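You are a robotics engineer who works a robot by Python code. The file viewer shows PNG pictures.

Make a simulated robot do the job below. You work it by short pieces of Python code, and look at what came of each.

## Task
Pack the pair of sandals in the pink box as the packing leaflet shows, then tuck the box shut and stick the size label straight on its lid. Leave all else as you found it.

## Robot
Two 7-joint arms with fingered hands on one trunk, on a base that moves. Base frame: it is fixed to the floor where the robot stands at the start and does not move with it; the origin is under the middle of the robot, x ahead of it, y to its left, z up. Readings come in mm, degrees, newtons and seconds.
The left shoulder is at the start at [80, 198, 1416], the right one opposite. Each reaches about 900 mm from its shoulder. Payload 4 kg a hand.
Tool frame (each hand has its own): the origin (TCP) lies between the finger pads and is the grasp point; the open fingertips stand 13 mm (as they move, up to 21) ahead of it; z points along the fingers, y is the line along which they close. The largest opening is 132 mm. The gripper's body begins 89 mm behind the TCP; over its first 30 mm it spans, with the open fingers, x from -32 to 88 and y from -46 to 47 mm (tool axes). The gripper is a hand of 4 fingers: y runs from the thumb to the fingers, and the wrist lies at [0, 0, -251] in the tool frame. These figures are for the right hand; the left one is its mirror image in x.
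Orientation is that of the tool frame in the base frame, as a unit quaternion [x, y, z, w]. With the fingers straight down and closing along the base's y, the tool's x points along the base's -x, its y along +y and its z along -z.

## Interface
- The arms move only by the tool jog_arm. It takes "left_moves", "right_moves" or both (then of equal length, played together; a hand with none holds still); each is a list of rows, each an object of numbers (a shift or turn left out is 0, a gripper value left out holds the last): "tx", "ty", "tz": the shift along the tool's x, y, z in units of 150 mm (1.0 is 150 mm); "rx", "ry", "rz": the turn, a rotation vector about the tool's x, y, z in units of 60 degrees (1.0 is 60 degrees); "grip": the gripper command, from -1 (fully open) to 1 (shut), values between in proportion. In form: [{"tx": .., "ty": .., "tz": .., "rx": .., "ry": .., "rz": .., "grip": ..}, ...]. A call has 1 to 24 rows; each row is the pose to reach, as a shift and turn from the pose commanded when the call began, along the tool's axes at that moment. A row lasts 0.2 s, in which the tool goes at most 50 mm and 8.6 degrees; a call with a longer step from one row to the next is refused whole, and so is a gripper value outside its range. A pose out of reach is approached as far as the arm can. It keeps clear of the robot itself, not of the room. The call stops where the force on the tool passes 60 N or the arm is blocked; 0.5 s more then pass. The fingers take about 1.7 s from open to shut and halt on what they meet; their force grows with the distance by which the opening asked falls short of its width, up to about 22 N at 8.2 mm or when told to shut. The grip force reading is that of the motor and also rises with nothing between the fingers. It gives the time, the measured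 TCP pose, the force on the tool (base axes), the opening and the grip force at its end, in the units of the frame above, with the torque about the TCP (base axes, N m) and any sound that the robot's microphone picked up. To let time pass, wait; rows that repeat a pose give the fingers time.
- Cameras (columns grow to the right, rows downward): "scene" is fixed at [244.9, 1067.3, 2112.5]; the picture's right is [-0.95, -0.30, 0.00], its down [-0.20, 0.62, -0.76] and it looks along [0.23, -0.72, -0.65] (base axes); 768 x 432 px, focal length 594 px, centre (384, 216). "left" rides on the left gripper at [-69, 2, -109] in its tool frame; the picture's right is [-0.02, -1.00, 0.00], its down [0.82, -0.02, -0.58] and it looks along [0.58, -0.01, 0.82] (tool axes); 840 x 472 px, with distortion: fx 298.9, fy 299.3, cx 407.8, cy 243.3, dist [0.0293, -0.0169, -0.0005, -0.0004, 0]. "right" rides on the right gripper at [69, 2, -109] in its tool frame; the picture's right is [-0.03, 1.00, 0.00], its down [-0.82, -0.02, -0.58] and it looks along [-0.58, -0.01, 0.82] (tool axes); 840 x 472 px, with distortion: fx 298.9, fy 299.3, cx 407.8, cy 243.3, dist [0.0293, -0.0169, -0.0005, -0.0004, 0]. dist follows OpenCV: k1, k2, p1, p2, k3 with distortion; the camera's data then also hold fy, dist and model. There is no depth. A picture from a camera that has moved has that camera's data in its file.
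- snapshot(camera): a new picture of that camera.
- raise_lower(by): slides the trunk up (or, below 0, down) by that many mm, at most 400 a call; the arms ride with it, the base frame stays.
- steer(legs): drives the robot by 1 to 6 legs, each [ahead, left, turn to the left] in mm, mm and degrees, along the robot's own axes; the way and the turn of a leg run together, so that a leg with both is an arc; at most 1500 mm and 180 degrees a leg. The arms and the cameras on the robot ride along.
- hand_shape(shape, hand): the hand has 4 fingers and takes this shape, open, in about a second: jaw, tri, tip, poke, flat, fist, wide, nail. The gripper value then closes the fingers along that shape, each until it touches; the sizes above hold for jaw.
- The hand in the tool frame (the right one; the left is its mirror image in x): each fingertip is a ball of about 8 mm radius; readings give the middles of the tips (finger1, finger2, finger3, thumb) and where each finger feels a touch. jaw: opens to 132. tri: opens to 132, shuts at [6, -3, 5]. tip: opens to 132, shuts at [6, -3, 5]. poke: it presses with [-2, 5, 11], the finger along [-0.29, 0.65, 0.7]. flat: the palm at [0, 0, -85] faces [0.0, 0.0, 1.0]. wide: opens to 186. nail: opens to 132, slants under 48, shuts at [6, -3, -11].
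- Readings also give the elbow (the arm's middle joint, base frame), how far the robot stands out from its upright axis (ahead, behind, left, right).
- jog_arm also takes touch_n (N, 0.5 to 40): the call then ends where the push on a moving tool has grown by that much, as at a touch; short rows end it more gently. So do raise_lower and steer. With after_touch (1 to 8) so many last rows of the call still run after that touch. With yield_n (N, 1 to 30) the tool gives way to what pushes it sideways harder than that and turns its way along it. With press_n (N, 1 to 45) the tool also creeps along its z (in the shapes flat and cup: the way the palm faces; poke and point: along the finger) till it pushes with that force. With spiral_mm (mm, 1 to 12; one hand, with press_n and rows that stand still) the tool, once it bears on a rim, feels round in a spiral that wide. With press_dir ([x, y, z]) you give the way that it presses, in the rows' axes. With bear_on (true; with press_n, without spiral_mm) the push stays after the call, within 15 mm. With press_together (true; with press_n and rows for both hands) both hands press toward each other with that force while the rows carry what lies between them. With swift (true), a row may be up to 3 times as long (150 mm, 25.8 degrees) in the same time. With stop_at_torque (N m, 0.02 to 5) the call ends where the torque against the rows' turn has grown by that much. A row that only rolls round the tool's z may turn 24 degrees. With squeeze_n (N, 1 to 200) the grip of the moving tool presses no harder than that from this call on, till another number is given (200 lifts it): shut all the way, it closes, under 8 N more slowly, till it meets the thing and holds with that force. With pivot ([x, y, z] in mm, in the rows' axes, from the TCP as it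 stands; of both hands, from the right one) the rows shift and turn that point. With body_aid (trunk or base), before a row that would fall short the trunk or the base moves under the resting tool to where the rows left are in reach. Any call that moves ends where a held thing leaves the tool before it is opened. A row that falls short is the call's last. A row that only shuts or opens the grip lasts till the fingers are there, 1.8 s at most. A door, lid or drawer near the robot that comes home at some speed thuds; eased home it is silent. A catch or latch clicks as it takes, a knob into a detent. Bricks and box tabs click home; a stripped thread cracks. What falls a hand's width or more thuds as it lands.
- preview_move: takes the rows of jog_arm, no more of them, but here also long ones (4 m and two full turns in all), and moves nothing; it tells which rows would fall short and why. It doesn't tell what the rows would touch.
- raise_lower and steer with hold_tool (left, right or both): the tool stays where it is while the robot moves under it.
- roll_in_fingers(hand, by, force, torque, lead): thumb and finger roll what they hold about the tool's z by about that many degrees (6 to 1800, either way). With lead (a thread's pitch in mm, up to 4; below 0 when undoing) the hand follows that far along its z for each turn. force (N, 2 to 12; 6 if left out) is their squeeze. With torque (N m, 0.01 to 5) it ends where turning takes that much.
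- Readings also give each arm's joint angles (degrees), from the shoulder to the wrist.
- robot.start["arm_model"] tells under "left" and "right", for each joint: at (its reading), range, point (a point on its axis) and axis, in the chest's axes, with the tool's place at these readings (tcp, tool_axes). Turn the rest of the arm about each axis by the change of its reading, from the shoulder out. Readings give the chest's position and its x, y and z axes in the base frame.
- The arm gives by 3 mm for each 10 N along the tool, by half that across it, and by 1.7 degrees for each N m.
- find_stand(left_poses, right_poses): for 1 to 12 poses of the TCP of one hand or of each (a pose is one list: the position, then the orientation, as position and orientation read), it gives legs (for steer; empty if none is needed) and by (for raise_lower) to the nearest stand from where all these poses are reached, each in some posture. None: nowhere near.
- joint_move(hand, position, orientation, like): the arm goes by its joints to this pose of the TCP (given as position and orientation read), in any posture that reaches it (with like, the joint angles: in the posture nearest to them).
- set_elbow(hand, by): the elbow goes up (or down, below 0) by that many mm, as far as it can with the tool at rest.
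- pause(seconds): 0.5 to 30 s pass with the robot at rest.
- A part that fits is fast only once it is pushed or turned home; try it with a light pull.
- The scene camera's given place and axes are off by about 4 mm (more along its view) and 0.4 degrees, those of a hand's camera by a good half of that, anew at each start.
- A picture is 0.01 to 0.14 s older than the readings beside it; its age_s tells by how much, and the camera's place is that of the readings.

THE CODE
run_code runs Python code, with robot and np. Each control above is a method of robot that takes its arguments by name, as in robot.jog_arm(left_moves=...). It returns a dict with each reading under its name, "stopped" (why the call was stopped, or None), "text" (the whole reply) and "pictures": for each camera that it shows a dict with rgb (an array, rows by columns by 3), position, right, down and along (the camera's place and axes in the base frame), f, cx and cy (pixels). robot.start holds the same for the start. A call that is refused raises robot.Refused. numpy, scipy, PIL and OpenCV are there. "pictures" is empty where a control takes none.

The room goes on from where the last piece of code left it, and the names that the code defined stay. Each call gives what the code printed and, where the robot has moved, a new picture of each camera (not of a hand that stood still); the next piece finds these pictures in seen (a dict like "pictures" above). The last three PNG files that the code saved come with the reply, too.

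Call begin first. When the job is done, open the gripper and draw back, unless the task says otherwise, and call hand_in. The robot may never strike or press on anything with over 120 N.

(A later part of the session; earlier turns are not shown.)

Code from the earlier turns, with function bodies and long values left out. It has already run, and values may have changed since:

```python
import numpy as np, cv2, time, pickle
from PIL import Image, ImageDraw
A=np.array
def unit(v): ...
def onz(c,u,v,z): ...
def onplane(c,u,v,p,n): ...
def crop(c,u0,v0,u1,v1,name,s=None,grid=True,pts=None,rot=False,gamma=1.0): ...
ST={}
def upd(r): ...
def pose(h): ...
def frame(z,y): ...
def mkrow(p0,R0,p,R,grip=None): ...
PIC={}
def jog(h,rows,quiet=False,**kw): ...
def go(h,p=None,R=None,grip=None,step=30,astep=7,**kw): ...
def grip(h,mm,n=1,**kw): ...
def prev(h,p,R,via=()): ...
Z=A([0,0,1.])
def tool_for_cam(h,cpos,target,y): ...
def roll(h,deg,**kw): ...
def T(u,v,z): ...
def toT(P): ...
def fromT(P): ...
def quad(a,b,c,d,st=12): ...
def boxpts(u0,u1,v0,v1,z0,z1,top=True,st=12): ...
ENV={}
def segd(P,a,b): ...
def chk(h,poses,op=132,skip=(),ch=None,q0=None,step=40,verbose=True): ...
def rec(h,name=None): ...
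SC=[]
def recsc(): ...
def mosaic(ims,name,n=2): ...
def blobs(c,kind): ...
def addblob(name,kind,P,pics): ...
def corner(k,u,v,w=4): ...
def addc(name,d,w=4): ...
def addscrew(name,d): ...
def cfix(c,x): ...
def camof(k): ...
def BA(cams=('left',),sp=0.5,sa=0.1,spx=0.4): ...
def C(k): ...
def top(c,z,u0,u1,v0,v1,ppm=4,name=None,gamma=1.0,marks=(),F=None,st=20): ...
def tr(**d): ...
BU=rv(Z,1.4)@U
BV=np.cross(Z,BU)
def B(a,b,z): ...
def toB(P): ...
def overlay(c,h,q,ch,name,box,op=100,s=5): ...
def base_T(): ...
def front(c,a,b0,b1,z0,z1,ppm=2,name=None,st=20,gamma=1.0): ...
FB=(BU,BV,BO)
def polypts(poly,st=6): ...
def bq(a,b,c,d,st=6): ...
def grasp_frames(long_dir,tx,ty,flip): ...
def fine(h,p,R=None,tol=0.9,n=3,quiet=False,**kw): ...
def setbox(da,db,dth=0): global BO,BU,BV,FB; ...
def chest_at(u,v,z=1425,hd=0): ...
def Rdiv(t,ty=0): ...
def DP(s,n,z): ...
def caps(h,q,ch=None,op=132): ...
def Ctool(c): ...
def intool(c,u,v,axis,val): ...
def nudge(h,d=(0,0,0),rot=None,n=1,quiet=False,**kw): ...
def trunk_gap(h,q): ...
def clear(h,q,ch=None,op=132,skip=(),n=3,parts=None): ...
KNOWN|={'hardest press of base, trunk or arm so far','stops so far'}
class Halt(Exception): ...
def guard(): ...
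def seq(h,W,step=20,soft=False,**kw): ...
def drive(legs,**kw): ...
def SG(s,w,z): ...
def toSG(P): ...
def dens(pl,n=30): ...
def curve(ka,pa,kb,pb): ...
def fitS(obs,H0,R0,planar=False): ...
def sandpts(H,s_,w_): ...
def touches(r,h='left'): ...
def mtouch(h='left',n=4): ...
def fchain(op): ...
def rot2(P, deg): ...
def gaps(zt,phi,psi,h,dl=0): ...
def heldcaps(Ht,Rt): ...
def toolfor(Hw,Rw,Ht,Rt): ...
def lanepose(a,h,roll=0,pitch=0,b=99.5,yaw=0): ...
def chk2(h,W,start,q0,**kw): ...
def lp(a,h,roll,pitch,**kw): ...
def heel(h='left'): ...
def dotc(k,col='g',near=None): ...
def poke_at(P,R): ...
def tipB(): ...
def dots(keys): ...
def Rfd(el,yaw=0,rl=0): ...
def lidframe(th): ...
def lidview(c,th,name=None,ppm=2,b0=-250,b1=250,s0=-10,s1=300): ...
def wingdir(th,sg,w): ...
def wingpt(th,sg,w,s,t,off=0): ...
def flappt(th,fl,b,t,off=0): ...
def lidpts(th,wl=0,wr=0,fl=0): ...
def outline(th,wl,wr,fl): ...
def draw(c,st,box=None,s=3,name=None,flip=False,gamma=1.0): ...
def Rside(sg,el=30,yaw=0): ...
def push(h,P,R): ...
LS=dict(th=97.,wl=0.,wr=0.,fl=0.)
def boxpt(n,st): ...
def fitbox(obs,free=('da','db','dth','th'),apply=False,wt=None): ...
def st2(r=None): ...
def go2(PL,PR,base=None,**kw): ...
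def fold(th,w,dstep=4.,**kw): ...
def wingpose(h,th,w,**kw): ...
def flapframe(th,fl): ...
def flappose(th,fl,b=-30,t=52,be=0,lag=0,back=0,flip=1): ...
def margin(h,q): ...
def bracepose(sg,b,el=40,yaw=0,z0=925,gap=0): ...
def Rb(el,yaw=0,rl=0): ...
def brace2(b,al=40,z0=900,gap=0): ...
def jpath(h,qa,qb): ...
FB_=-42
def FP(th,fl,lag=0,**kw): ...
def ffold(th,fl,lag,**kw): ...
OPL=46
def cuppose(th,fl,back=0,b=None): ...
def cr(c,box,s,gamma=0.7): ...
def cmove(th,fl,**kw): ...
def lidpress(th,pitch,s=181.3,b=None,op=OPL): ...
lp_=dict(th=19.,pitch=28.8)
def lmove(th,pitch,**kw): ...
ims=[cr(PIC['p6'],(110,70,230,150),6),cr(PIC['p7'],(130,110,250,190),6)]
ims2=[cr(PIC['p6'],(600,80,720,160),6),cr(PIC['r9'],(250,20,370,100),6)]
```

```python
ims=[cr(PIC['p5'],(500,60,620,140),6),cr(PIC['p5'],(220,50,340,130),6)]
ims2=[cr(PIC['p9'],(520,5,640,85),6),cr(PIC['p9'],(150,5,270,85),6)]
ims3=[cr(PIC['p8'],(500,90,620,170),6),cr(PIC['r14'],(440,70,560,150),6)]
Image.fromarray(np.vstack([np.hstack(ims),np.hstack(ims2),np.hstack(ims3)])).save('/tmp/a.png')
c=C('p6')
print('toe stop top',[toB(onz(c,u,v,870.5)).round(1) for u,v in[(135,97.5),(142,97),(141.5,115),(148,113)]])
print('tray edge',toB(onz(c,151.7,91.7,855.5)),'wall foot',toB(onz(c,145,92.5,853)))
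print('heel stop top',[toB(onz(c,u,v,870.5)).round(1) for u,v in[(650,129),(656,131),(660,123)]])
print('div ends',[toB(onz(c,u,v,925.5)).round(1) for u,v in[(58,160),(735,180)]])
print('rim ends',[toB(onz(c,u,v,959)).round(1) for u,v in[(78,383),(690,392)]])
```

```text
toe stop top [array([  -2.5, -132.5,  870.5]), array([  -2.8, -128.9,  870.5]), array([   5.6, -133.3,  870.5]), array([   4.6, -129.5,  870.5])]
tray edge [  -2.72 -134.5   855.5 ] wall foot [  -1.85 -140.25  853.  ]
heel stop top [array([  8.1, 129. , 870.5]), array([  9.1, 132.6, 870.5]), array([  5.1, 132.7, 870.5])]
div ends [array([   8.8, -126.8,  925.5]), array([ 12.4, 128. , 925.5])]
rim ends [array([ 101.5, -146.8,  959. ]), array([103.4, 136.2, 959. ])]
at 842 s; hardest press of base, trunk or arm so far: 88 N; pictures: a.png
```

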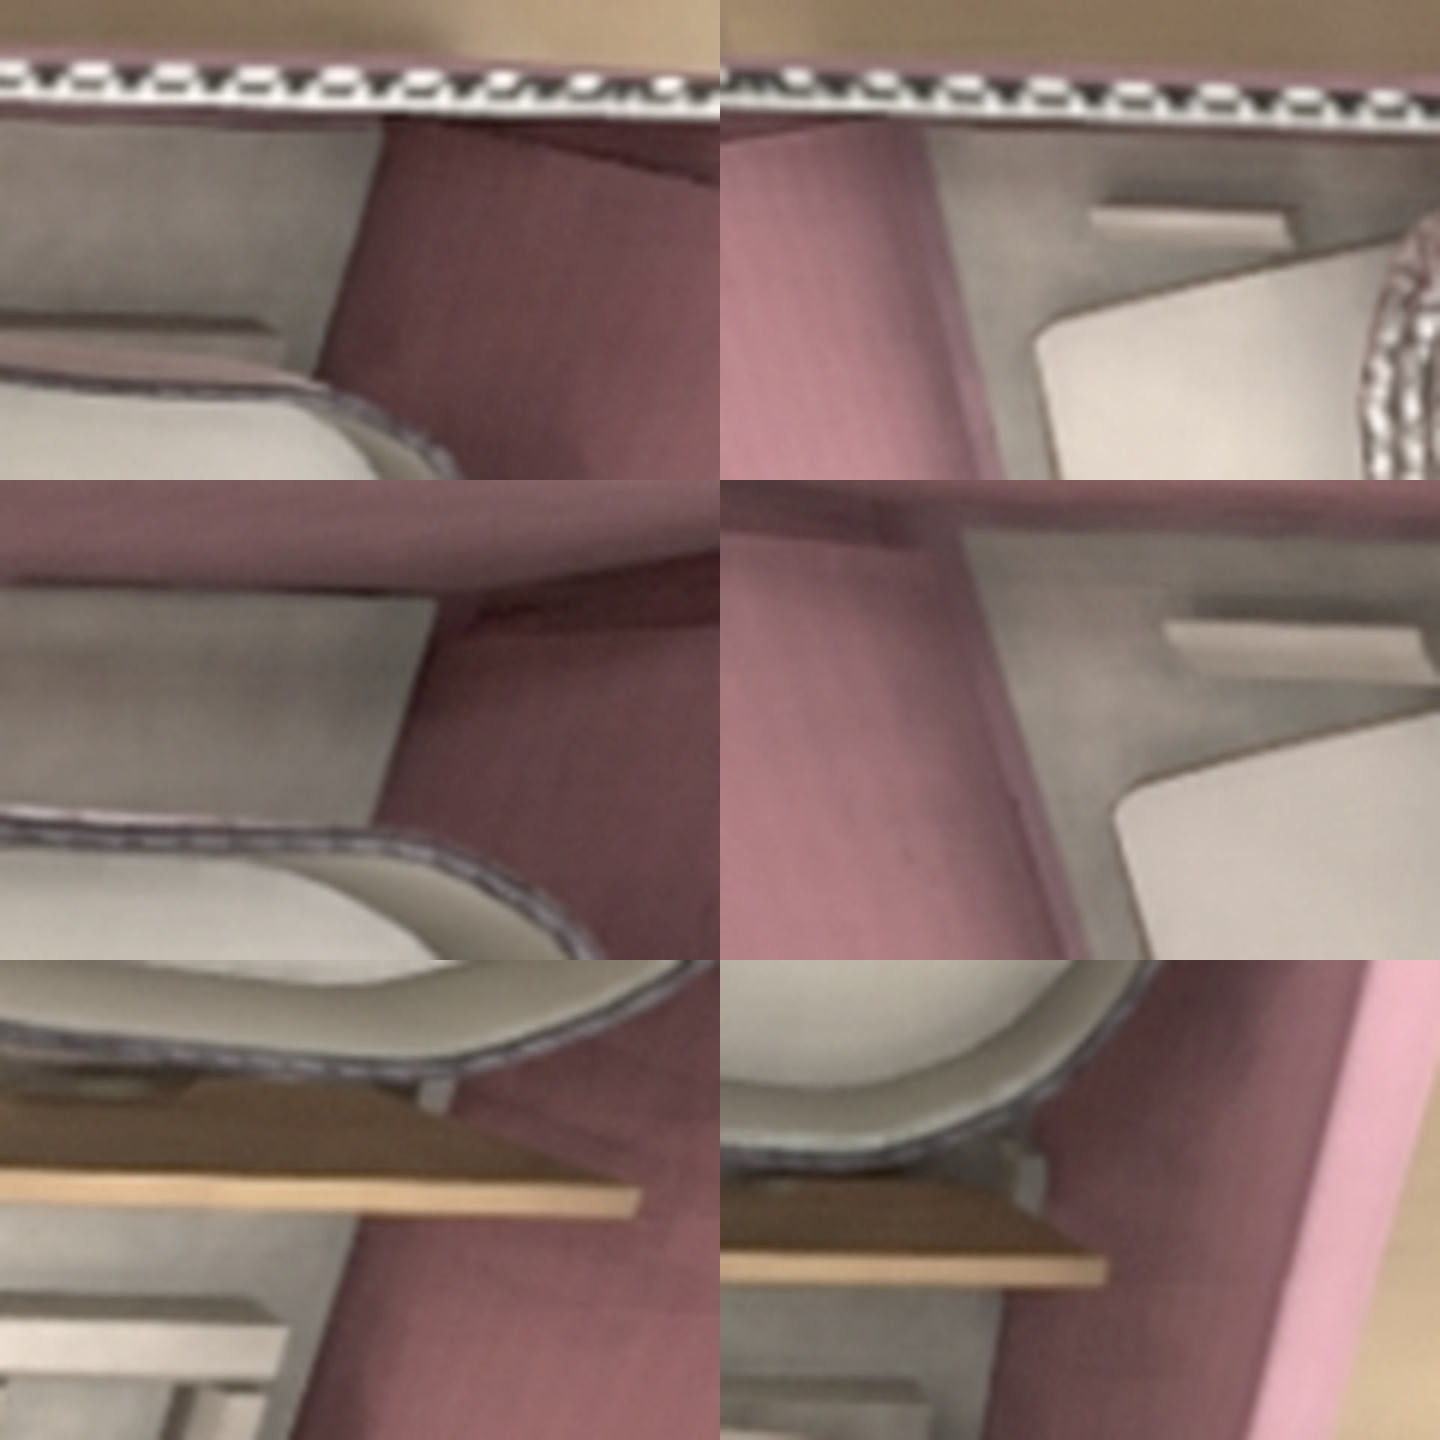

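```python
c=C('f14')
for nm,b,pts in[('flap edge',-130,[(418.5,338),(408,322),(395,303),(383,286)]),('lid corner',-134,[(419.5,342.5)]),('front wall top',-141,[(379.5,331.5)]),('side wall outer front top',-146,[(390.5,334.5)]),('inner panel front edge',-136.5,[(396,324),(390,307),(383,287)])]:
    print(nm,[toB(onplane(c,u,v,B(0,b,0),BV)).round(1)[[0,2]].tolist() for u,v in pts])
print('front rim',[toB(onz(c,u,v,958)).round(1)[:2].tolist() for u,v in[(367.5,5),(374,160),(379,325)]])
print('front foot',[toB(onz(c,u,v,850)).round(1)[:2].tolist() for u,v in[(338,5),(347,140),(362,250)]])
print('lid front edge',[toB(onz(c,u,v,981)).round(1)[:2].tolist() for u,v in[(448,5),(436,150),(420,340)]])
s_=C(SC[-1])
v=fitbox([(s_,'FLb',427,259.3),(s_,'BLb',370.3,234)],('da','db','dth') [:2])
```

```text
flap edge [[-99.7, 980.8], [-101.6, 967.2], [-104.5, 948.9], [-107.8, 930.1]]
lid corner [[-99.0, 981.4]]
front wall top [[-119.0, 960.1]]
side wall outer front top [[-111.7, 961.1]]
inner panel front edge [[-107.8, 961.2], [-107.2, 945.6], [-106.3, 924.6]]
front rim [[-117.7, 29.7], [-117.7, -24.2], [-118.7, -137.0]]
front foot [[-109.7, 33.6], [-111.8, -47.2], [-106.9, -154.3]]
lid front edge [[-98.5, 29.7], [-98.4, -14.0], [-98.6, -132.2]]
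{'da': -5.2, 'db': 0.6, 'dth': 0.0, 'th': 40.0, 'wl': 88.0, 'wr': 88.0, 'fl': 67.0} res [[0.1, 0.0], [-0.1, -0.0]]
at 842 s; hardest press of base, trunk or arm so far: 88 N; pictures: none, as the robot has not moved
```

```python
def lidang():
    p,R=pose('left'); up=p+R@A([0,-OPL/2-8,5]); return round(float(np.degrees(np.arcsin((up[2]-10.6-960)/181.3))),1)
for i in range(8):
    r=nudge('left',-Z*1.2,quiet=True); r=upd(robot.pause(seconds=0.5))
    print(lidang(),r['left_mean force'],r['left_moment'],r['left_opening'],[t is not None for t in r.get('left_touch') or []],{k:r[k] for k in r if 'sound' in k or 'heard' in k or 'micro' in k})
    if r['left_mean force'][2]>16 or lidang()<3: break
```

```text
5.9 [-0.57, 0.88, 5.5] [-0.13, -0.14, 0.03] 45.9 [False, False, True, False] {}
5.8 [-1.32, 0.99, 7.22] [-0.17, -0.19, -0.01] 45.9 [False, False, True, False] {}
5.5 [-1.28, 1.44, 9.16] [-0.21, -0.27, 0.04] 45.8 [False, False, True, False] {}
5.4 [-1.35, 2.01, 10.58] [-0.24, -0.33, 0.0] 46.1 [False, False, True, True] {}
4.8 [-1.53, 2.57, 12.56] [-0.3, -0.35, -0.02] 46.4 [False, False, True, True] {}
4.8 [-2.48, 2.62, 14.76] [-0.32, -0.42, 0.02] 46.6 [False, False, True, False] {}
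4.8 [-2.54, 2.87, 16.49] [-0.4, -0.45, 0.06] 46.6 [False, False, True, False] {}
at 849 s; hardest press of base, trunk or arm so far: 88 N; pictures: scene
```

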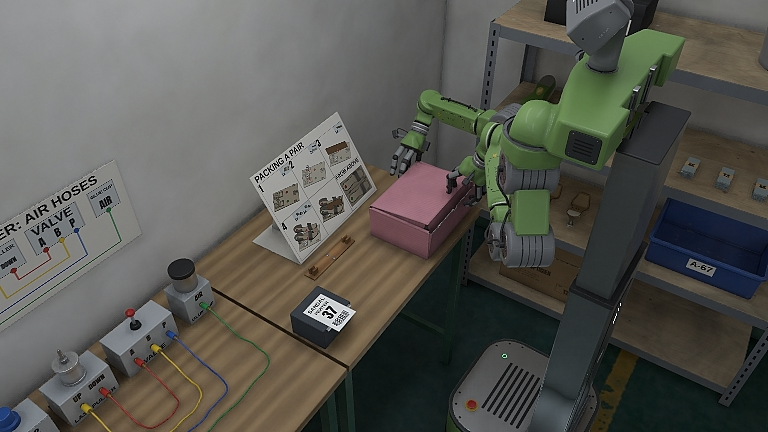

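```python
r=nudge('left',Z*10,n=5,quiet=True); r=nudge('left',Z*50,n=3,quiet=True); st2()
rec('left','f15')
W=[(B(-60,0,1075),frame(-Z*np.sin(np.radians(75))+BU*np.cos(np.radians(75)),unit(-BU-BV))),(B(-20,30,1075),Rb(80))]
LS.update(th=6,fl=88); ENV['lid']=lidpts(*LS.values())
chk('left',W,op=46)
seq('left',W); rec('left','f16'); recsc()
crop(C(SC[-1]),355,150,495,270,'/tmp/c.png',s=8)
```

```text
left B [-110.3  -44.  1032.3] F(a,b,z) [ 0.1  0.  -0.1] M [ 0.01  0.01 -0.03] open 46.4 touch 0
  right B [129.2 -86.3 924.8] F(a,b,z) [ 1.2  0.  -0. ] M [-0.03  0.03 -0.04] open 49.8 touch 1
[ 591.64 -154.26 1075.  ] q [ -39.  -31.   93.   67.   58. -159.  -29.] err 0.1 worst [(45, 'lid', 'tip'), (63, 'box', 'tip'), (112, 'sandGbox', 'tip')] end [(72, 'lid', 'tip'), (94, 'box', 'tip'), (125, 'TRUNK', 'j3')]
[ 630.58 -122.9  1075.  ] q [ -29.  -23.   93.   57.   67. -162.   11.] err 1.4 worst [(74, 'lid', 'tip'), (96, 'box', 'tip'), (125, 'TRUNK', 'j3')] end [(82, 'lid', 'tip'), (116, 'box', 'tip'), (119, 'TRUNK', 'j3')]
left T [ 631.92 -122.93 1075.7 ] B [ -18.66   29.92 1075.7 ] F [0.8, -0.3, 0.2] M [-0.04, -0.01, -0.03] q [-28.9, -24.5, 96.5, 53.5, 63.6, -158.6, 7.8] open 46.4
at 855 s; hardest press of base, trunk or arm so far: 88 N; pictures: scene, left, c.png
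```

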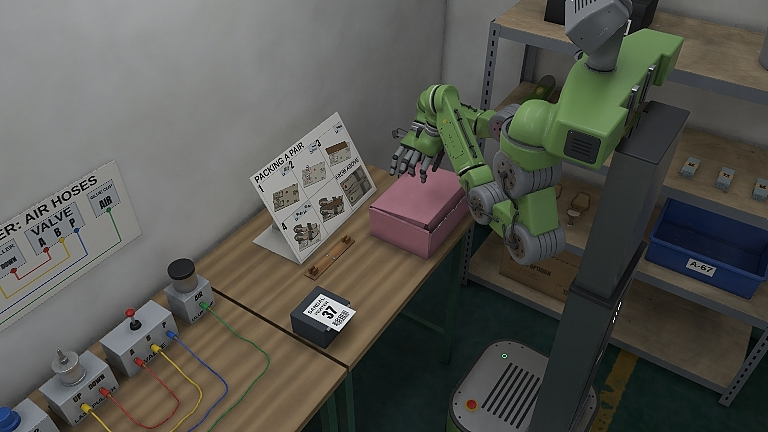

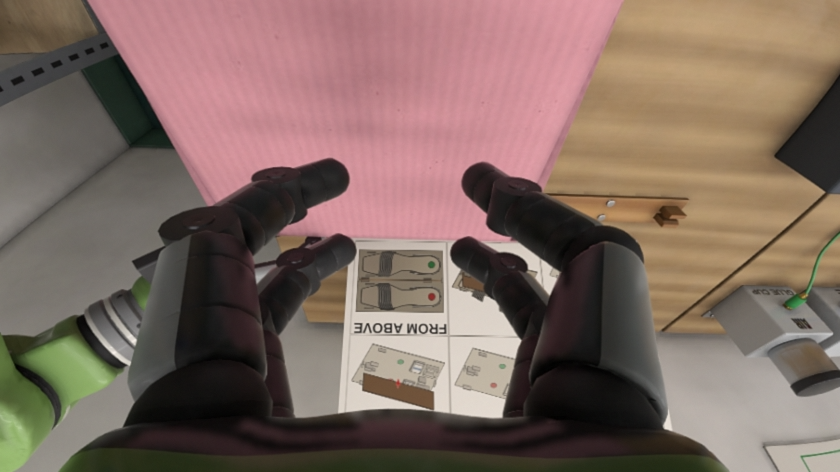

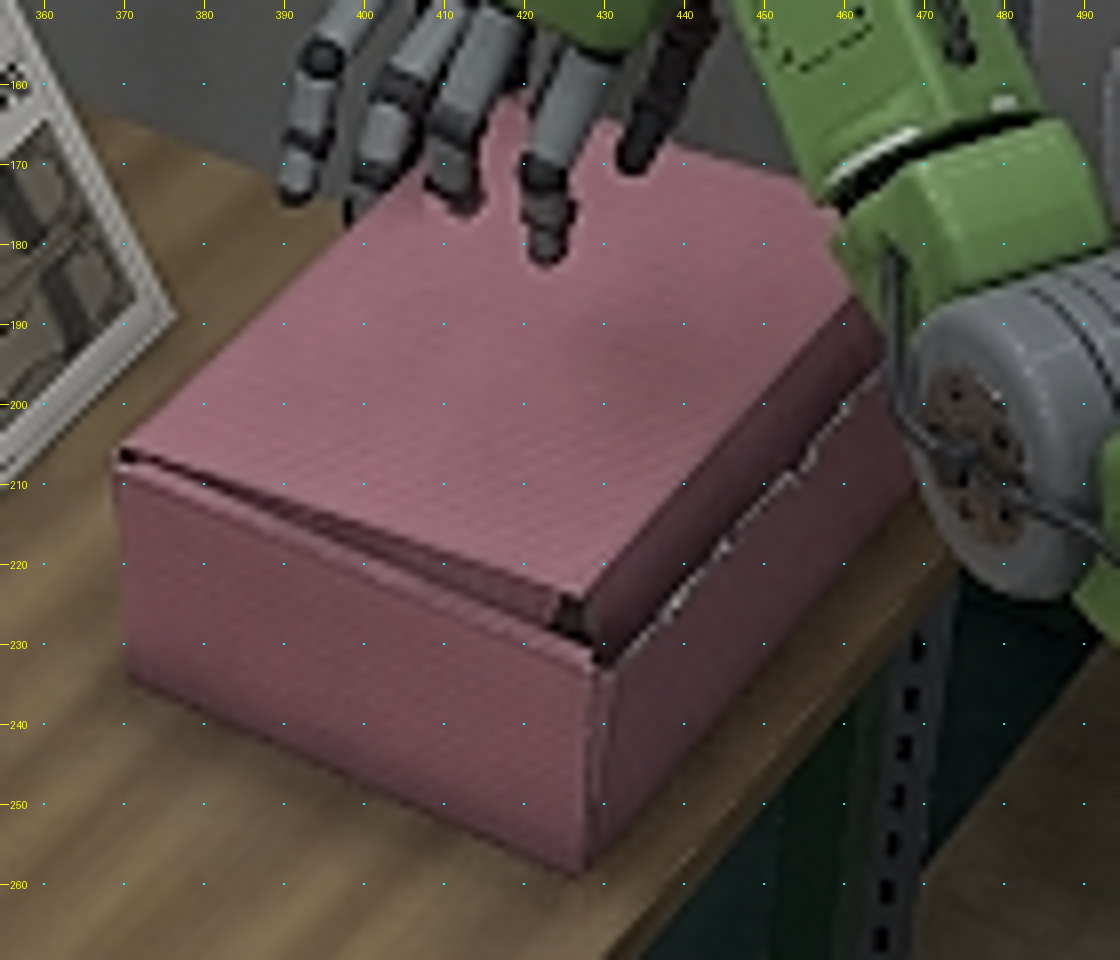

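```python
def Rtap(el): return frame(BV*np.cos(np.radians(el))-Z*np.sin(np.radians(el)),BU)
print(Rtap(15).T@Z)
pr_,Rr_=pose('right')
WT=[(pr_+BU*18,Rr_),bracepose(-1,-200,48,z0=950,gap=18),(B(70,-235,950),Rtap(45)),(B(-6,-205,900),Rtap(22))]
q=chk('right',WT,op=60)
chk2('right',[(B(-6,-205,886),Rtap(20)),(B(-6,-130,886),Rtap(20))],WT[-1],q,op=60,skip=('box','lid','sandGbox','div'))
print(prev('right',*WT[-1],via=WT[:-1])['text'][:300])
```

```text
[ 0.97  0.   -0.26]
[ 801.73 -233.13  924.6 ] q [   6.   27.   43.   15.   78. -112.  117.] err 0.0 worst [(17, 'box', 'fin'), (19, 'lid', 'fin'), (37, 'table', 'tip')] end [(17, 'box', 'fin'), (19, 'lid', 'fin'), (37, 'table', 'tip')]
[ 809.41 -346.86  950.  ] q [  17.   41.   33.    9.   81. -121.  112.] err 0.1 worst [(21, 'box', 'tip'), (21, 'lid', 'tip'), (46, 'table', 'tip')] end [(32, 'box', 'tip'), (41, 'lid', 'tip'), (74, 'table', 'tip')]
[ 729.67 -384.63  950.  ] q [  25.   18.   43.   33.  103. -148.   43.] err 0.0 worst [(27, 'box', 'tip'), (38, 'lid', 'tip'), (75, 'table', 'tip')] end [(64, 'box', 'tip'), (77, 'lid', 'tip'), (79, 'shelf', 'wr')]
[ 652.68 -357.27  900.  ] q [  32.   11.   40.   24.  121. -153.   36.] err 0.1 worst [(34, 'table', 'tip'), (39, 'box', 'tip'), (50, 'lid', 'tip')] end [(34, 'table', 'tip'), (39, 'box', 'tip'), (50, 'lid', 'tip')]
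[ 652.68 -357.27  886.  ] q [  32.   16.   33.   23.  120. -151.   31.] err 0.1 worst [(24, 'table', 'tip'), (48, 'shelf', 'wr'), (164, 'TRUNK', 'j3')] end [(24, 'table', 'tip'), (48, 'shelf', 'wr'), (164, 'TRUNK', 'j3')]
[ 650.09 -282.32  886.  ] q [  24.    3.   40.   34.  117. -141.   32.] err 0.1 worst [(9, 'table', 'tip'), (85, 'shelf', 'wr'), (142, 'TRUNK', 'j3')] end [(10, 'table', 'tip'), (123, 'shelf', 'wr'), (124, 'TRUNK', 'j3')]
every row is in reach
right fingertips at the last pose, as now bent (base frame): [[552.0, -532.0, 915.0], [549.0, -545.0, 881.0], [485.0, -528.0, 881.0], [489.0, -515.0, 914.0]]
every row is in reach
right fingertips at the last pose, as now bent (base frame): [[552.0, -532.0, 915.0], [549.0, -545.0, 881.0], [485.0, -528.0, 881.0], [489.0, -515.0, 914.0]]
at 855 s; hardest press of base, trunk or arm so far: 88 N; pictures: scene
```

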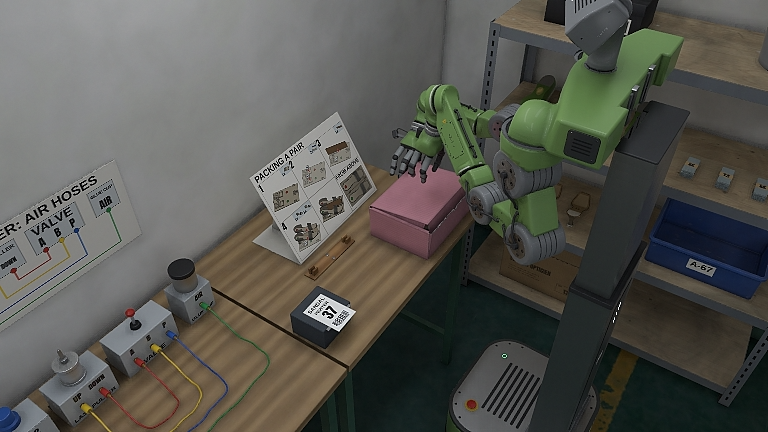

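```python
WT[-1]=(B(-6,-200,898),Rtap(28))
seq('right',WT[:1],step=10); seq('right',WT[1:],step=20,touch_n=4)
grip('right',60,quiet=True); fine('right',B(-6,-180,888),Rtap(28))
rec('right','t0')
for i in range(12):
    r=nudge('right',BV*1.5,quiet=True); r=upd(robot.pause(seconds=0.5))
    if r.get('right_touch') or -A(r['right_mean force'])@BV>0.8: break
p,R=pose('right'); print(toB(p),r['right_mean force'],[toB(p+R@A(t)).round(1) for t in r.get('right_touch') or [] if t])
bT=toB(p)[1]
```

```text
right T [ 802.71 -234.15  923.9 ] B [148.19 -87.13 923.9 ] F [0.0, -0.4, -0.6] M [0.02, -0.01, 0.0] q [6.2, 27.6, 42.6, 14.8, 78.1, -112.2, 116.9] open 49.6
right T [ 652.77 -352.66  898.8 ] B [  -5.75 -200.39  898.8 ] F [0.3, -0.5, 0.0] M [-0.01, -0.01, 0.0] q [30.3, 5.0, 48.9, 25.6, 113.1, -147.4, 33.2] open 49.6
right at T [ 650.67 -332.05  888.1 ] B [  -7.13 -179.72  888.1 ] F [-0.2, 0.4, -0.7]
[  -7.53 -169.88  888.6 ] [-0.48, -1.01, -0.48] [array([  31.5, -147.3,  902.1])]
at 879 s; hardest press of base, trunk or arm so far: 88 N; pictures: scene, right
```

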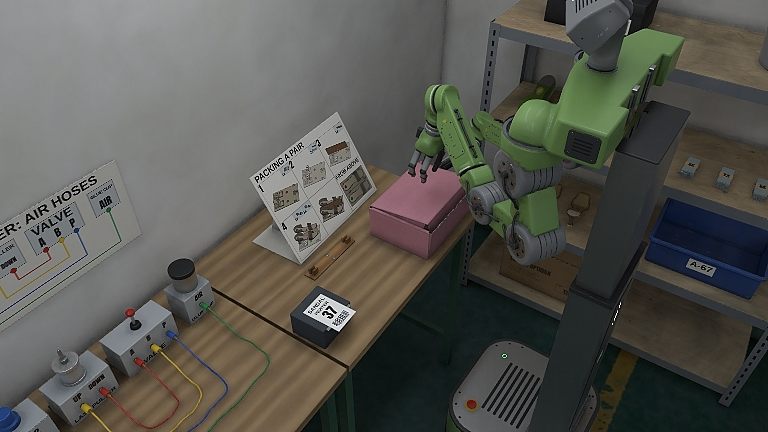

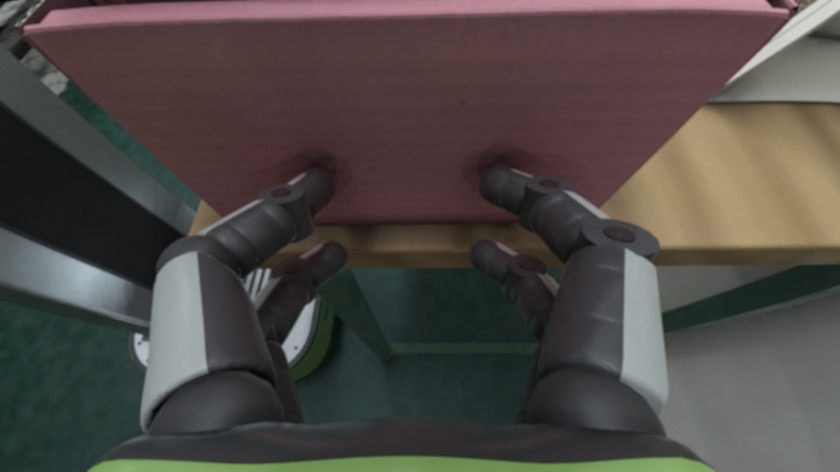

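```python
nudge('right',-BV*36,n=3,quiet=True); upd(robot.pause(seconds=0.5))
p0,R0=pose('right')
r=jog('right',[mkrow(p0,R0,p0+BV*d,R0) for d in (32,62)]); print({k:r[k] for k in r if k not in KNOWN})
nudge('right',-BV*15,n=2,quiet=True)
recsc(); rec('left','t1'); s_=C(SC[-1])
crop(s_,345,150,485,275,'/tmp/c.png',s=8)
```

```text
right p=[ 532.8 -475.7  887.3] z=[0.235, 0.849, -0.473] y=[0.964, -0.265, 0.003] F=[-0.7, -1.4, -0.7] M=[-0.02, -0.01, 0.01] open=59.4 gf=0.1 | right_touch: [None, None, None, [23.0, -42.1, 13.6]] | right joints allow a turn about the tool's z of: [150.0, -220.0]
{'right_touch': [None, None, None, [23.0, -42.1, 13.6]], "right joints allow a turn about the tool's z of": [150.0, -220.0]}
at 882 s; hardest press of base, trunk or arm so far: 88 N; pictures: scene, right, c.png
```

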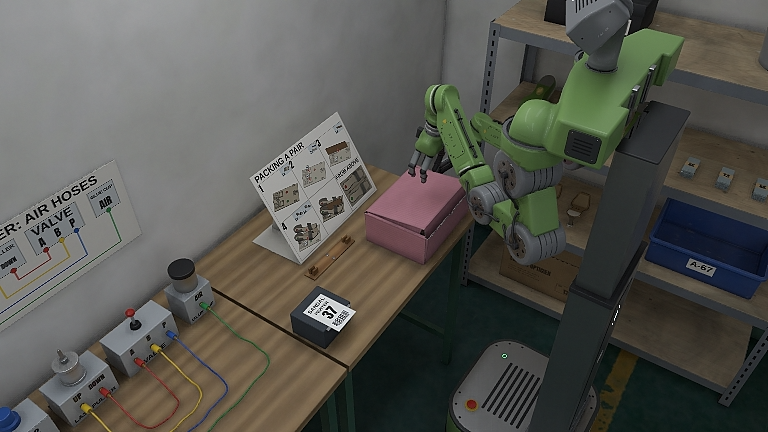

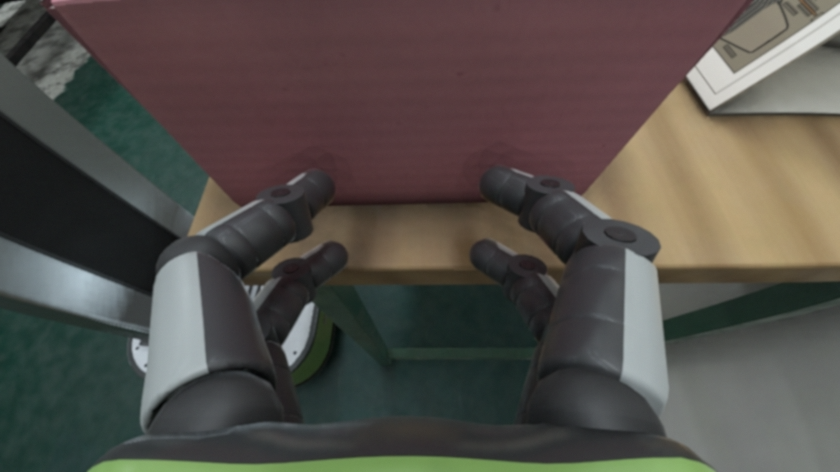

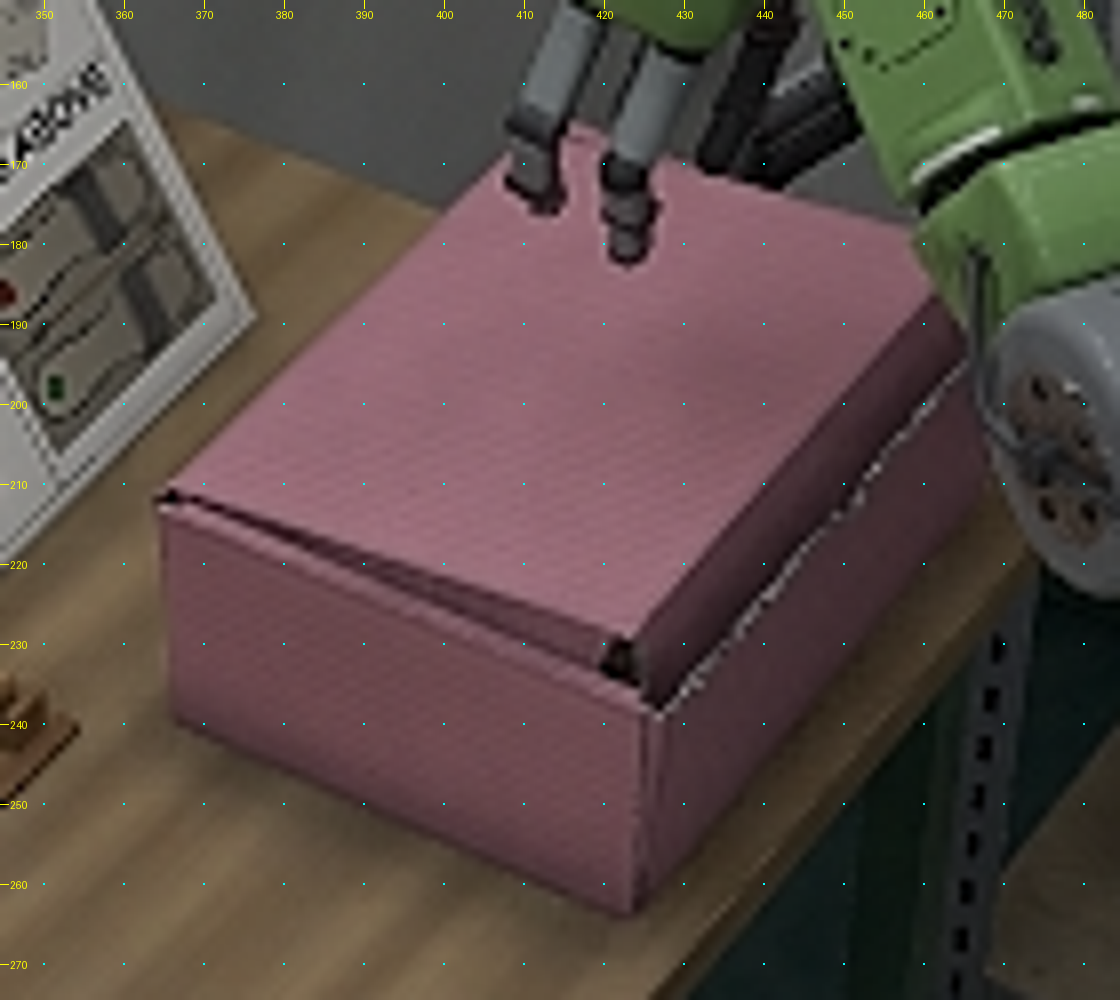

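```python
v=fitbox([(s_,'FLb',423.3,264.3),(s_,'BLb',365.7,239.3)],('da','db'))
setbox(0,v['db'],0); ENV['lid']=lidpts(*LS.values())
def lowtip(h='left'):
    p,R=pose(h); t=[p+R@A(x) for x in ST[h+'_fingertips']]; t=min(t,key=lambda x:x[2]); return toB(t)
seq('left',[(B(-55,10,1015),Rb(80))],step=20)
r=nudge('left',-Z*34,n=17,touch_n=5,quiet=True); print(r['stopped']); r=st2(); print(lowtip(),r.get('left_touch'))
```

```text
{'da': -6.6, 'db': 26.6, 'dth': 0.0, 'th': 6.0, 'wl': 88.0, 'wr': 88.0, 'fl': 88.0} res [[-0.2, 0.4], [0.2, -0.4]]
box at [ 650.68 -125.56    0.  ] 1.977506503881763
left T [ 596.3  -117.11 1014.4 ] B [ -54.05   10.32 1014.4 ] F [0.1, 0.9, -0.1] M [-0.02, -0.01, 0.03] q [-30.9, -33.9, 85.5, 70.4, 55.6, -149.6, 2.1] open 46.4
None
  left B [-53.9  11.1 982.1] F(a,b,z) [-0.6 -0.   1.6] M [-0.05  0.09 -0.02] open 46.3 touch 1
  right B [  -7.3 -185.4  889.3] F(a,b,z) [-0.1 -0.4 -0.1] M [-0.01  0.01  0.  ] open 59.4 touch 0
[-70.94 -19.65 973.57] [[-22.8, 31.3, 15.3], None, None, None]
at 887 s; hardest press of base, trunk or arm so far: 88 N; pictures: scene, left
```

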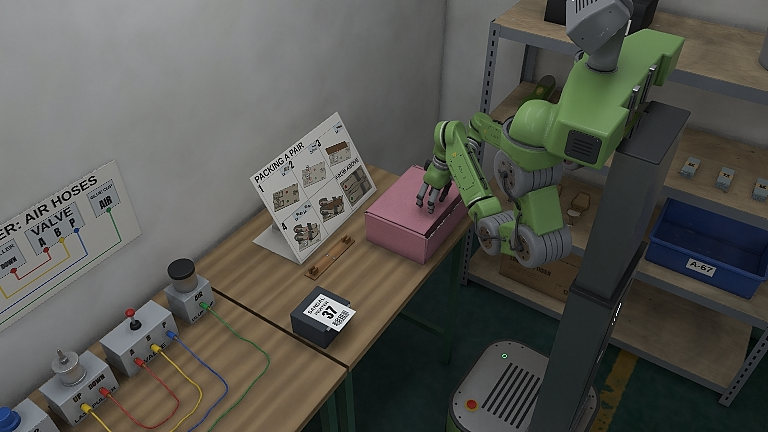

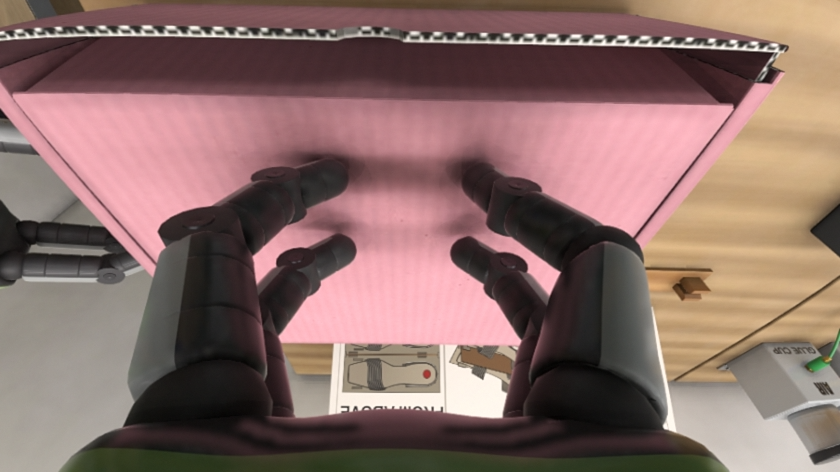

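```python
r=nudge('left',-Z*2.5,n=3,touch_n=4,quiet=True); print(r['stopped']); r=st2(); print(lowtip(),r.get('left_touch'),{k:r[k] for k in r if k not in KNOWN})
rec('left','c0')
nudge('left',Z*40,n=4,quiet=True)
seq('left',[(B(-90,10,1060),Rb(80))]); grip('left',110,quiet=True); rec('left','c1'); recsc()
crop(C(SC[-1]),345,150,485,275,'/tmp/c.png',s=8)
```

```text
None
  left B [-54.   11.4 978.7] F(a,b,z) [-0.1  0.2  1.6] M [-0.04  0.05  0.  ] open 46.3 touch 1
  right B [  -7.3 -185.4  889.3] F(a,b,z) [-0.1  0.2  0.4] M [-0.01  0.01  0.01] open 59.4 touch 0
[-71.02 -19.36 970.17] [[-23.0, 31.4, 14.2], None, None, None] {'left_mean force': [-0.09, 0.19, 1.61], 'left_touch': [[-23.0, 31.4, 14.2], None, None, None], 'right_mean force': [-0.1, 0.2, 0.4]}
{'left hand out of reach, approached as far as the arm can': 'row 3 (row 3: joint 3, 6 at its end (1 is at the shoulder); short by 6.0 mm and 0.0 degrees)'}
left T [ 563.38 -118.63 1054.5 ] B [ -87.01    9.94 1054.5 ] F [0.0, 0.2, -0.2] M [0.02, 0.0, 0.0] q [-34.3, -42.7, 96.1, 72.5, 65.4, -161.6, 15.3] open 46.3
at 892 s; hardest press of base, trunk or arm so far: 88 N; pictures: scene, left, c.png
```

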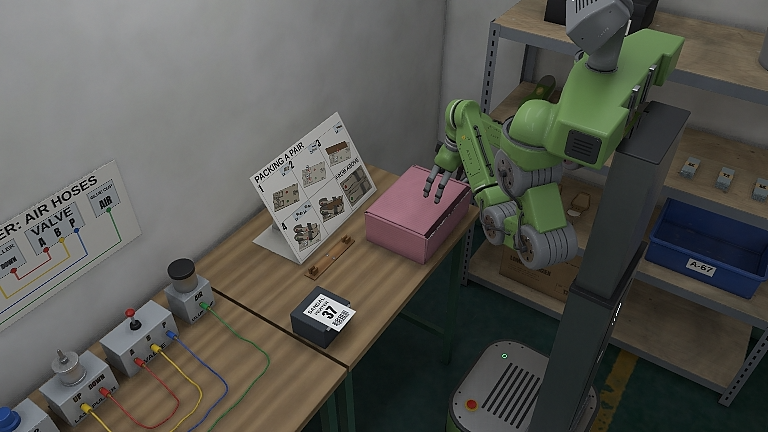

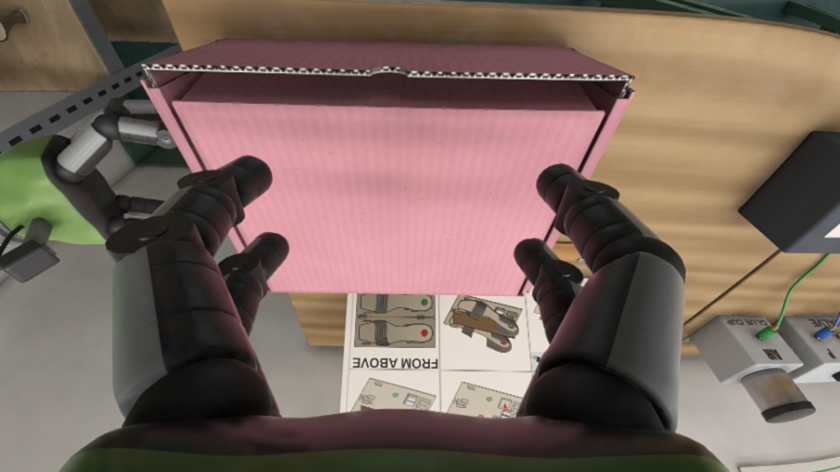

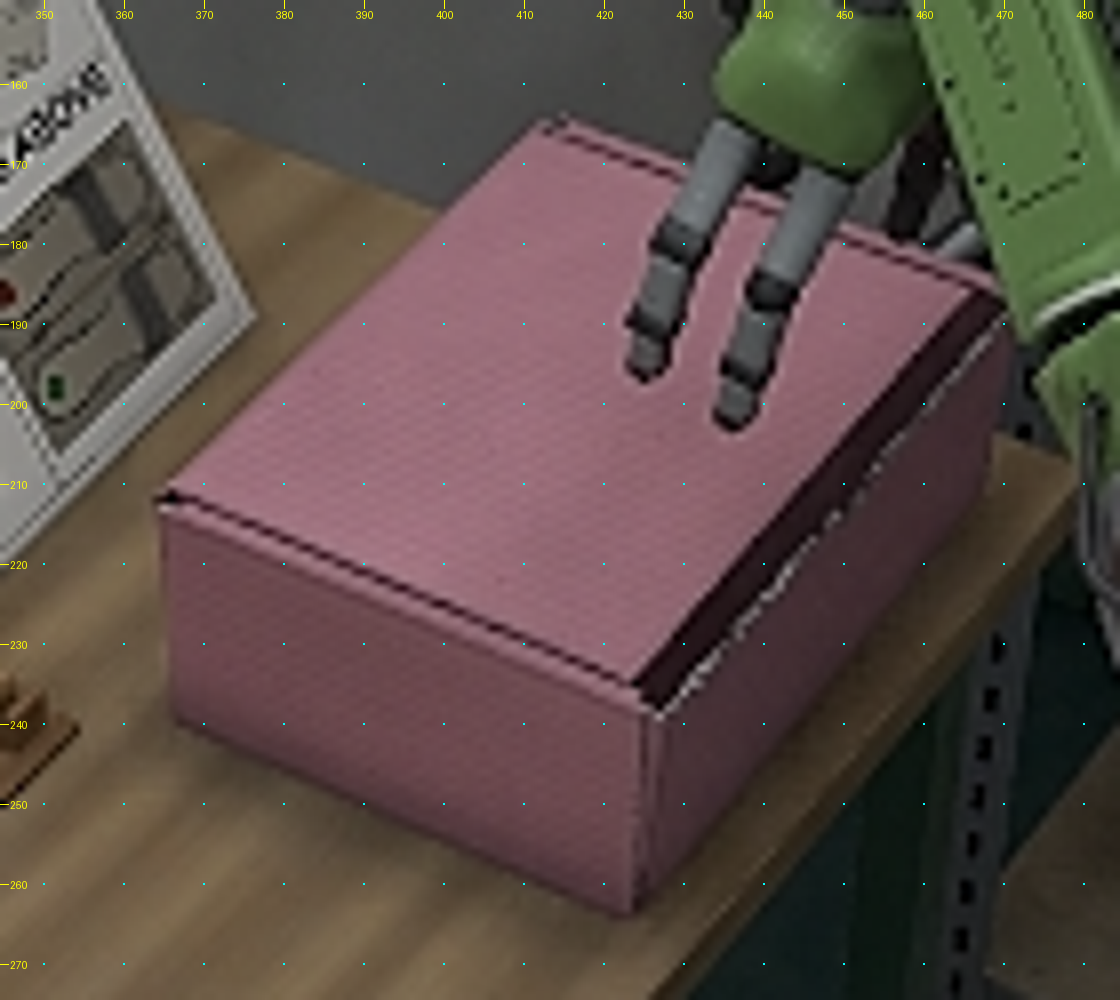

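```python
c=C('c1')
top(c,960,-140,130,-170,170,ppm=4,F=FB,name='/tmp/a.png',gamma=0.8)
pr_,Rr_=pose('right')
WB2=[(B(-6,-215,915),Rtap(35)),(B(70,-235,960),Rtap(45)),bracepose(-1,-200,48,z0=950,gap=18),bracepose(-1,-45,48,z0=922,gap=14)]
ENV['lid']=lidpts(0,90,90,85); LS.update(th=0,wl=90,wr=90,fl=85)
chk('right',WB2,op=50)
```

```text
[ 652.1  -340.64  915.  ] q [  27.   -3.   59.   31.  108. -146.   37.] err 0.0 worst [(41, 'table', 'tip'), (45, 'div', 'tip'), (46, 'box', 'tip')] end [(41, 'table', 'tip'), (45, 'div', 'tip'), (46, 'box', 'tip')]
[ 728.75 -358.    960.  ] q [  22.   14.   53.   27.   99. -143.   41.] err 0.0 worst [(48, 'div', 'tip'), (52, 'box', 'tip'), (58, 'table', 'tip')] end [(65, 'box', 'tip'), (77, 'div', 'tip'), (78, 'lid', 'tip')]
[ 808.49 -320.23  950.  ] q [  15.   40.   38.    4.   79. -117.  110.] err 0.1 worst [(30, 'box', 'tip'), (41, 'lid', 'tip'), (67, 'table', 'tip')] end [(34, 'box', 'tip'), (43, 'lid', 'tip'), (67, 'table', 'tip')]
[ 799.15 -165.46  922.  ] q [  -1.   27.   46.    8.   74. -103.  116.] err 0.0 worst [(16, 'lid', 'fin'), (17, 'box', 'fin'), (38, 'table', 'tip')] end [(16, 'lid', 'fin'), (17, 'box', 'fin'), (38, 'table', 'tip')]
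at 892 s; hardest press of base, trunk or arm so far: 88 N; pictures: a.png
```

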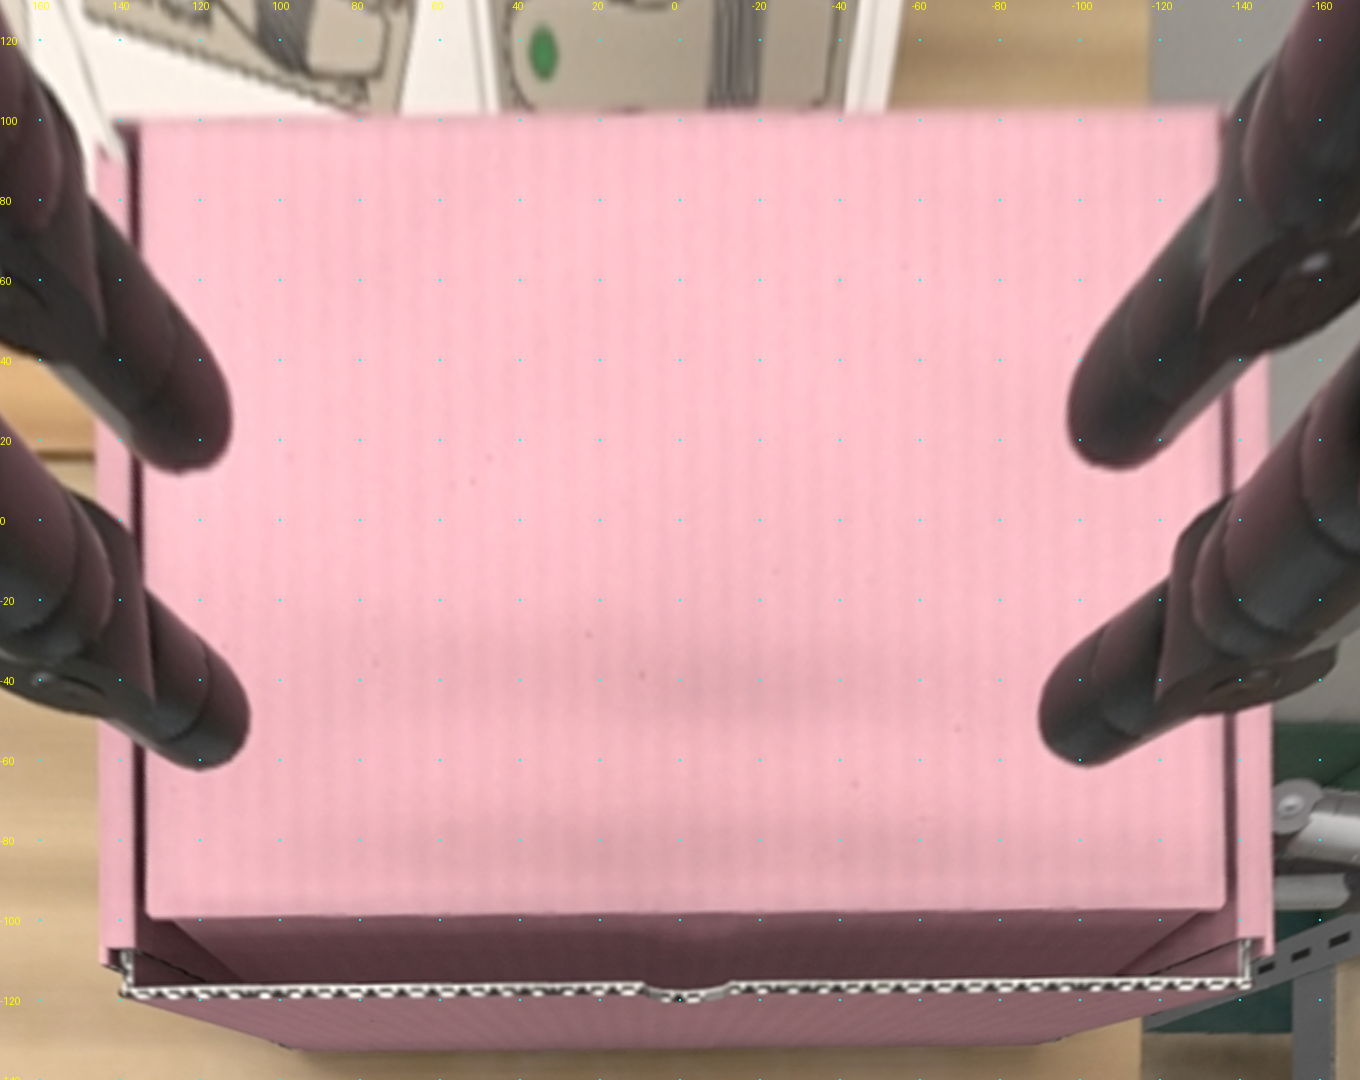

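```python
WB2[-1]=bracepose(-1,-45,48,z0=918,gap=14)
seq('right',WB2[:3],step=20); grip('right',50,quiet=True); seq('right',WB2[3:],step=15,touch_n=3)
go('right',*bracepose(-1,-45,48,z0=918,gap=-2),step=5,touch_n=2,quiet=True)
for i in range(8):
    r=upd(robot.pause(seconds=0.5))
    if r.get('right_touch') or A(r['right_mean force'])@BU>0.7: break
    nudge('right',-BU*1.2,quiet=True)
p,R=pose('right'); print(toB(p),r['right_mean force'],[toB(p+R@A(t)).round(1) for t in r.get('right_touch') or [] if t])
grip('left',70,quiet=True)
W=[(B(-150,-17,1010),Rb(58)),(B(-158,-17,931),Rb(48))]
chk('left',W,op=70)
```

```text
right T [ 809.51 -320.62  949.9 ] B [ 152.   -200.42  949.9 ] F [1.2, 0.0, 0.2] M [0.05, 0.0, 0.0] q [15.0, 39.5, 39.8, 1.5, 78.8, -116.1, 109.6] open 59.4
right T [ 798.73 -165.24  918.2 ] B [146.59 -44.77 918.2 ] F [-0.6, 0.2, 0.9] M [-0.02, 0.02, -0.01] q [-0.7, 27.1, 48.2, 5.8, 73.9, -102.2, 114.7] open 49.8
[131.13 -45.87 917.6 ] [0.53, -0.55, -0.35] [array([ 104.2, -127.7,  959.9])]
[ 501.36 -147.73 1010.  ] q [ -63.  -39.   54.  113.   25. -143.   17.] err 0.1 worst [(55, 'box', 'tip'), (56, 'lid', 'tip'), (88, 'sandGbox', 'tip')] end [(55, 'box', 'tip'), (56, 'lid', 'tip'), (88, 'sandGbox', 'tip')]
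[ 493.36 -148.    931.  ] q [ -74.  -37.   33.  115.   -0. -119.   16.] err 0.1 worst [(30, 'box', 'tip'), (33, 'lid', 'tip'), (65, 'sandGbox', 'tip')] end [(30, 'box', 'tip'), (32, 'lid', 'tip'), (57, 'sandGbox', 'tip')]
at 910 s; hardest press of base, trunk or arm so far: 88 N; pictures: scene, right, left
```

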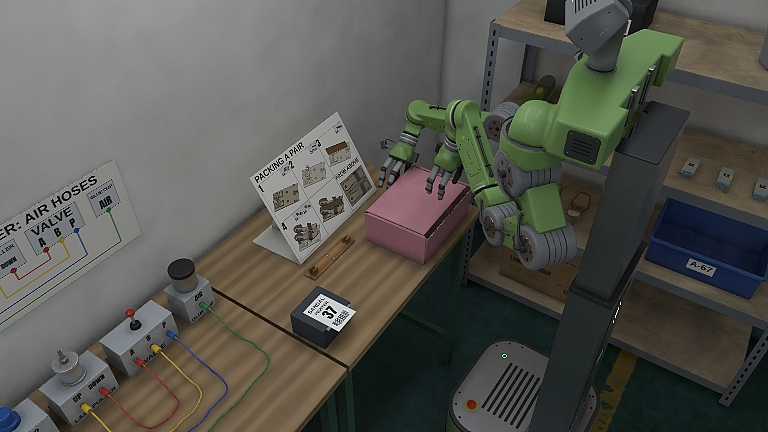

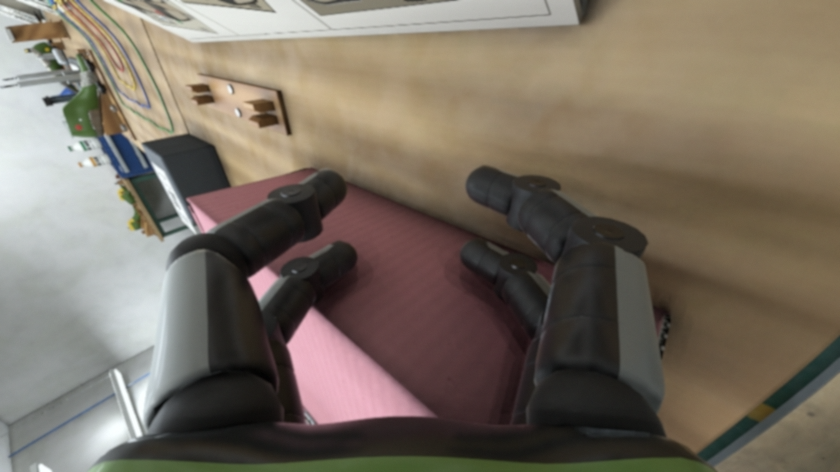

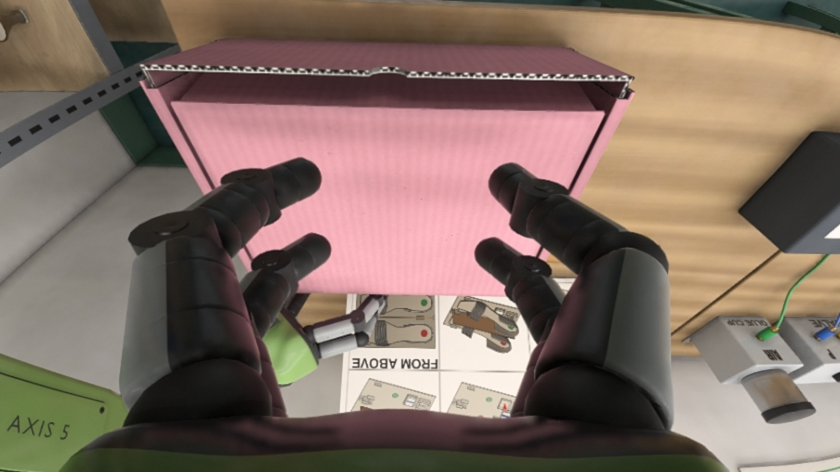

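```python
r=nudge('right',BU*1.0,rot=[0,0,4],n=2,quiet=True); print({k:r[k] for k in r if k not in KNOWN})
for i in range(10):
    r=upd(robot.pause(seconds=0.5))
    if r.get('right_touch') or A(r['right_mean force'])@BU>0.7: break
    nudge('right',-BU*1.2,quiet=True)
p,R=pose('right'); print(toB(p),r['right_mean force'],[toB(p+R@A(t)).round(1) for t in r.get('right_touch') or [] if t])
seq('left',W,step=15,touch_n=3)
r=nudge('left',BU*10,n=5,touch_n=2,quiet=True); st2()
rec('left','c2');None
```

```text
{"right joints allow a turn about the tool's z of": [60.0, -300.0]}
[132.48 -45.09 917.7 ] [0.6, -0.51, -0.22] []
left T [ 494.89 -145.93  930.  ] B [-156.4   -14.98  930.  ] F [0.0, 0.2, 0.1] M [-0.03, -0.03, 0.02] q [-73.0, -46.3, 47.6, 105.8, -2.7, -114.3, 15.7] open 69.1
  left B [-147.4  -16.1  930.9] F(a,b,z) [0.1 0.2 0.1] M [ 0.05 -0.01  0.  ] open 69.1 touch 0
  right B [132.2 -44.7 918.1] F(a,b,z) [ 0.3 -0.1 -0. ] M [ 0.03 -0.01  0.03] open 49.7 touch 0
at 921 s; hardest press of base, trunk or arm so far: 88 N; pictures: scene, right, left
```

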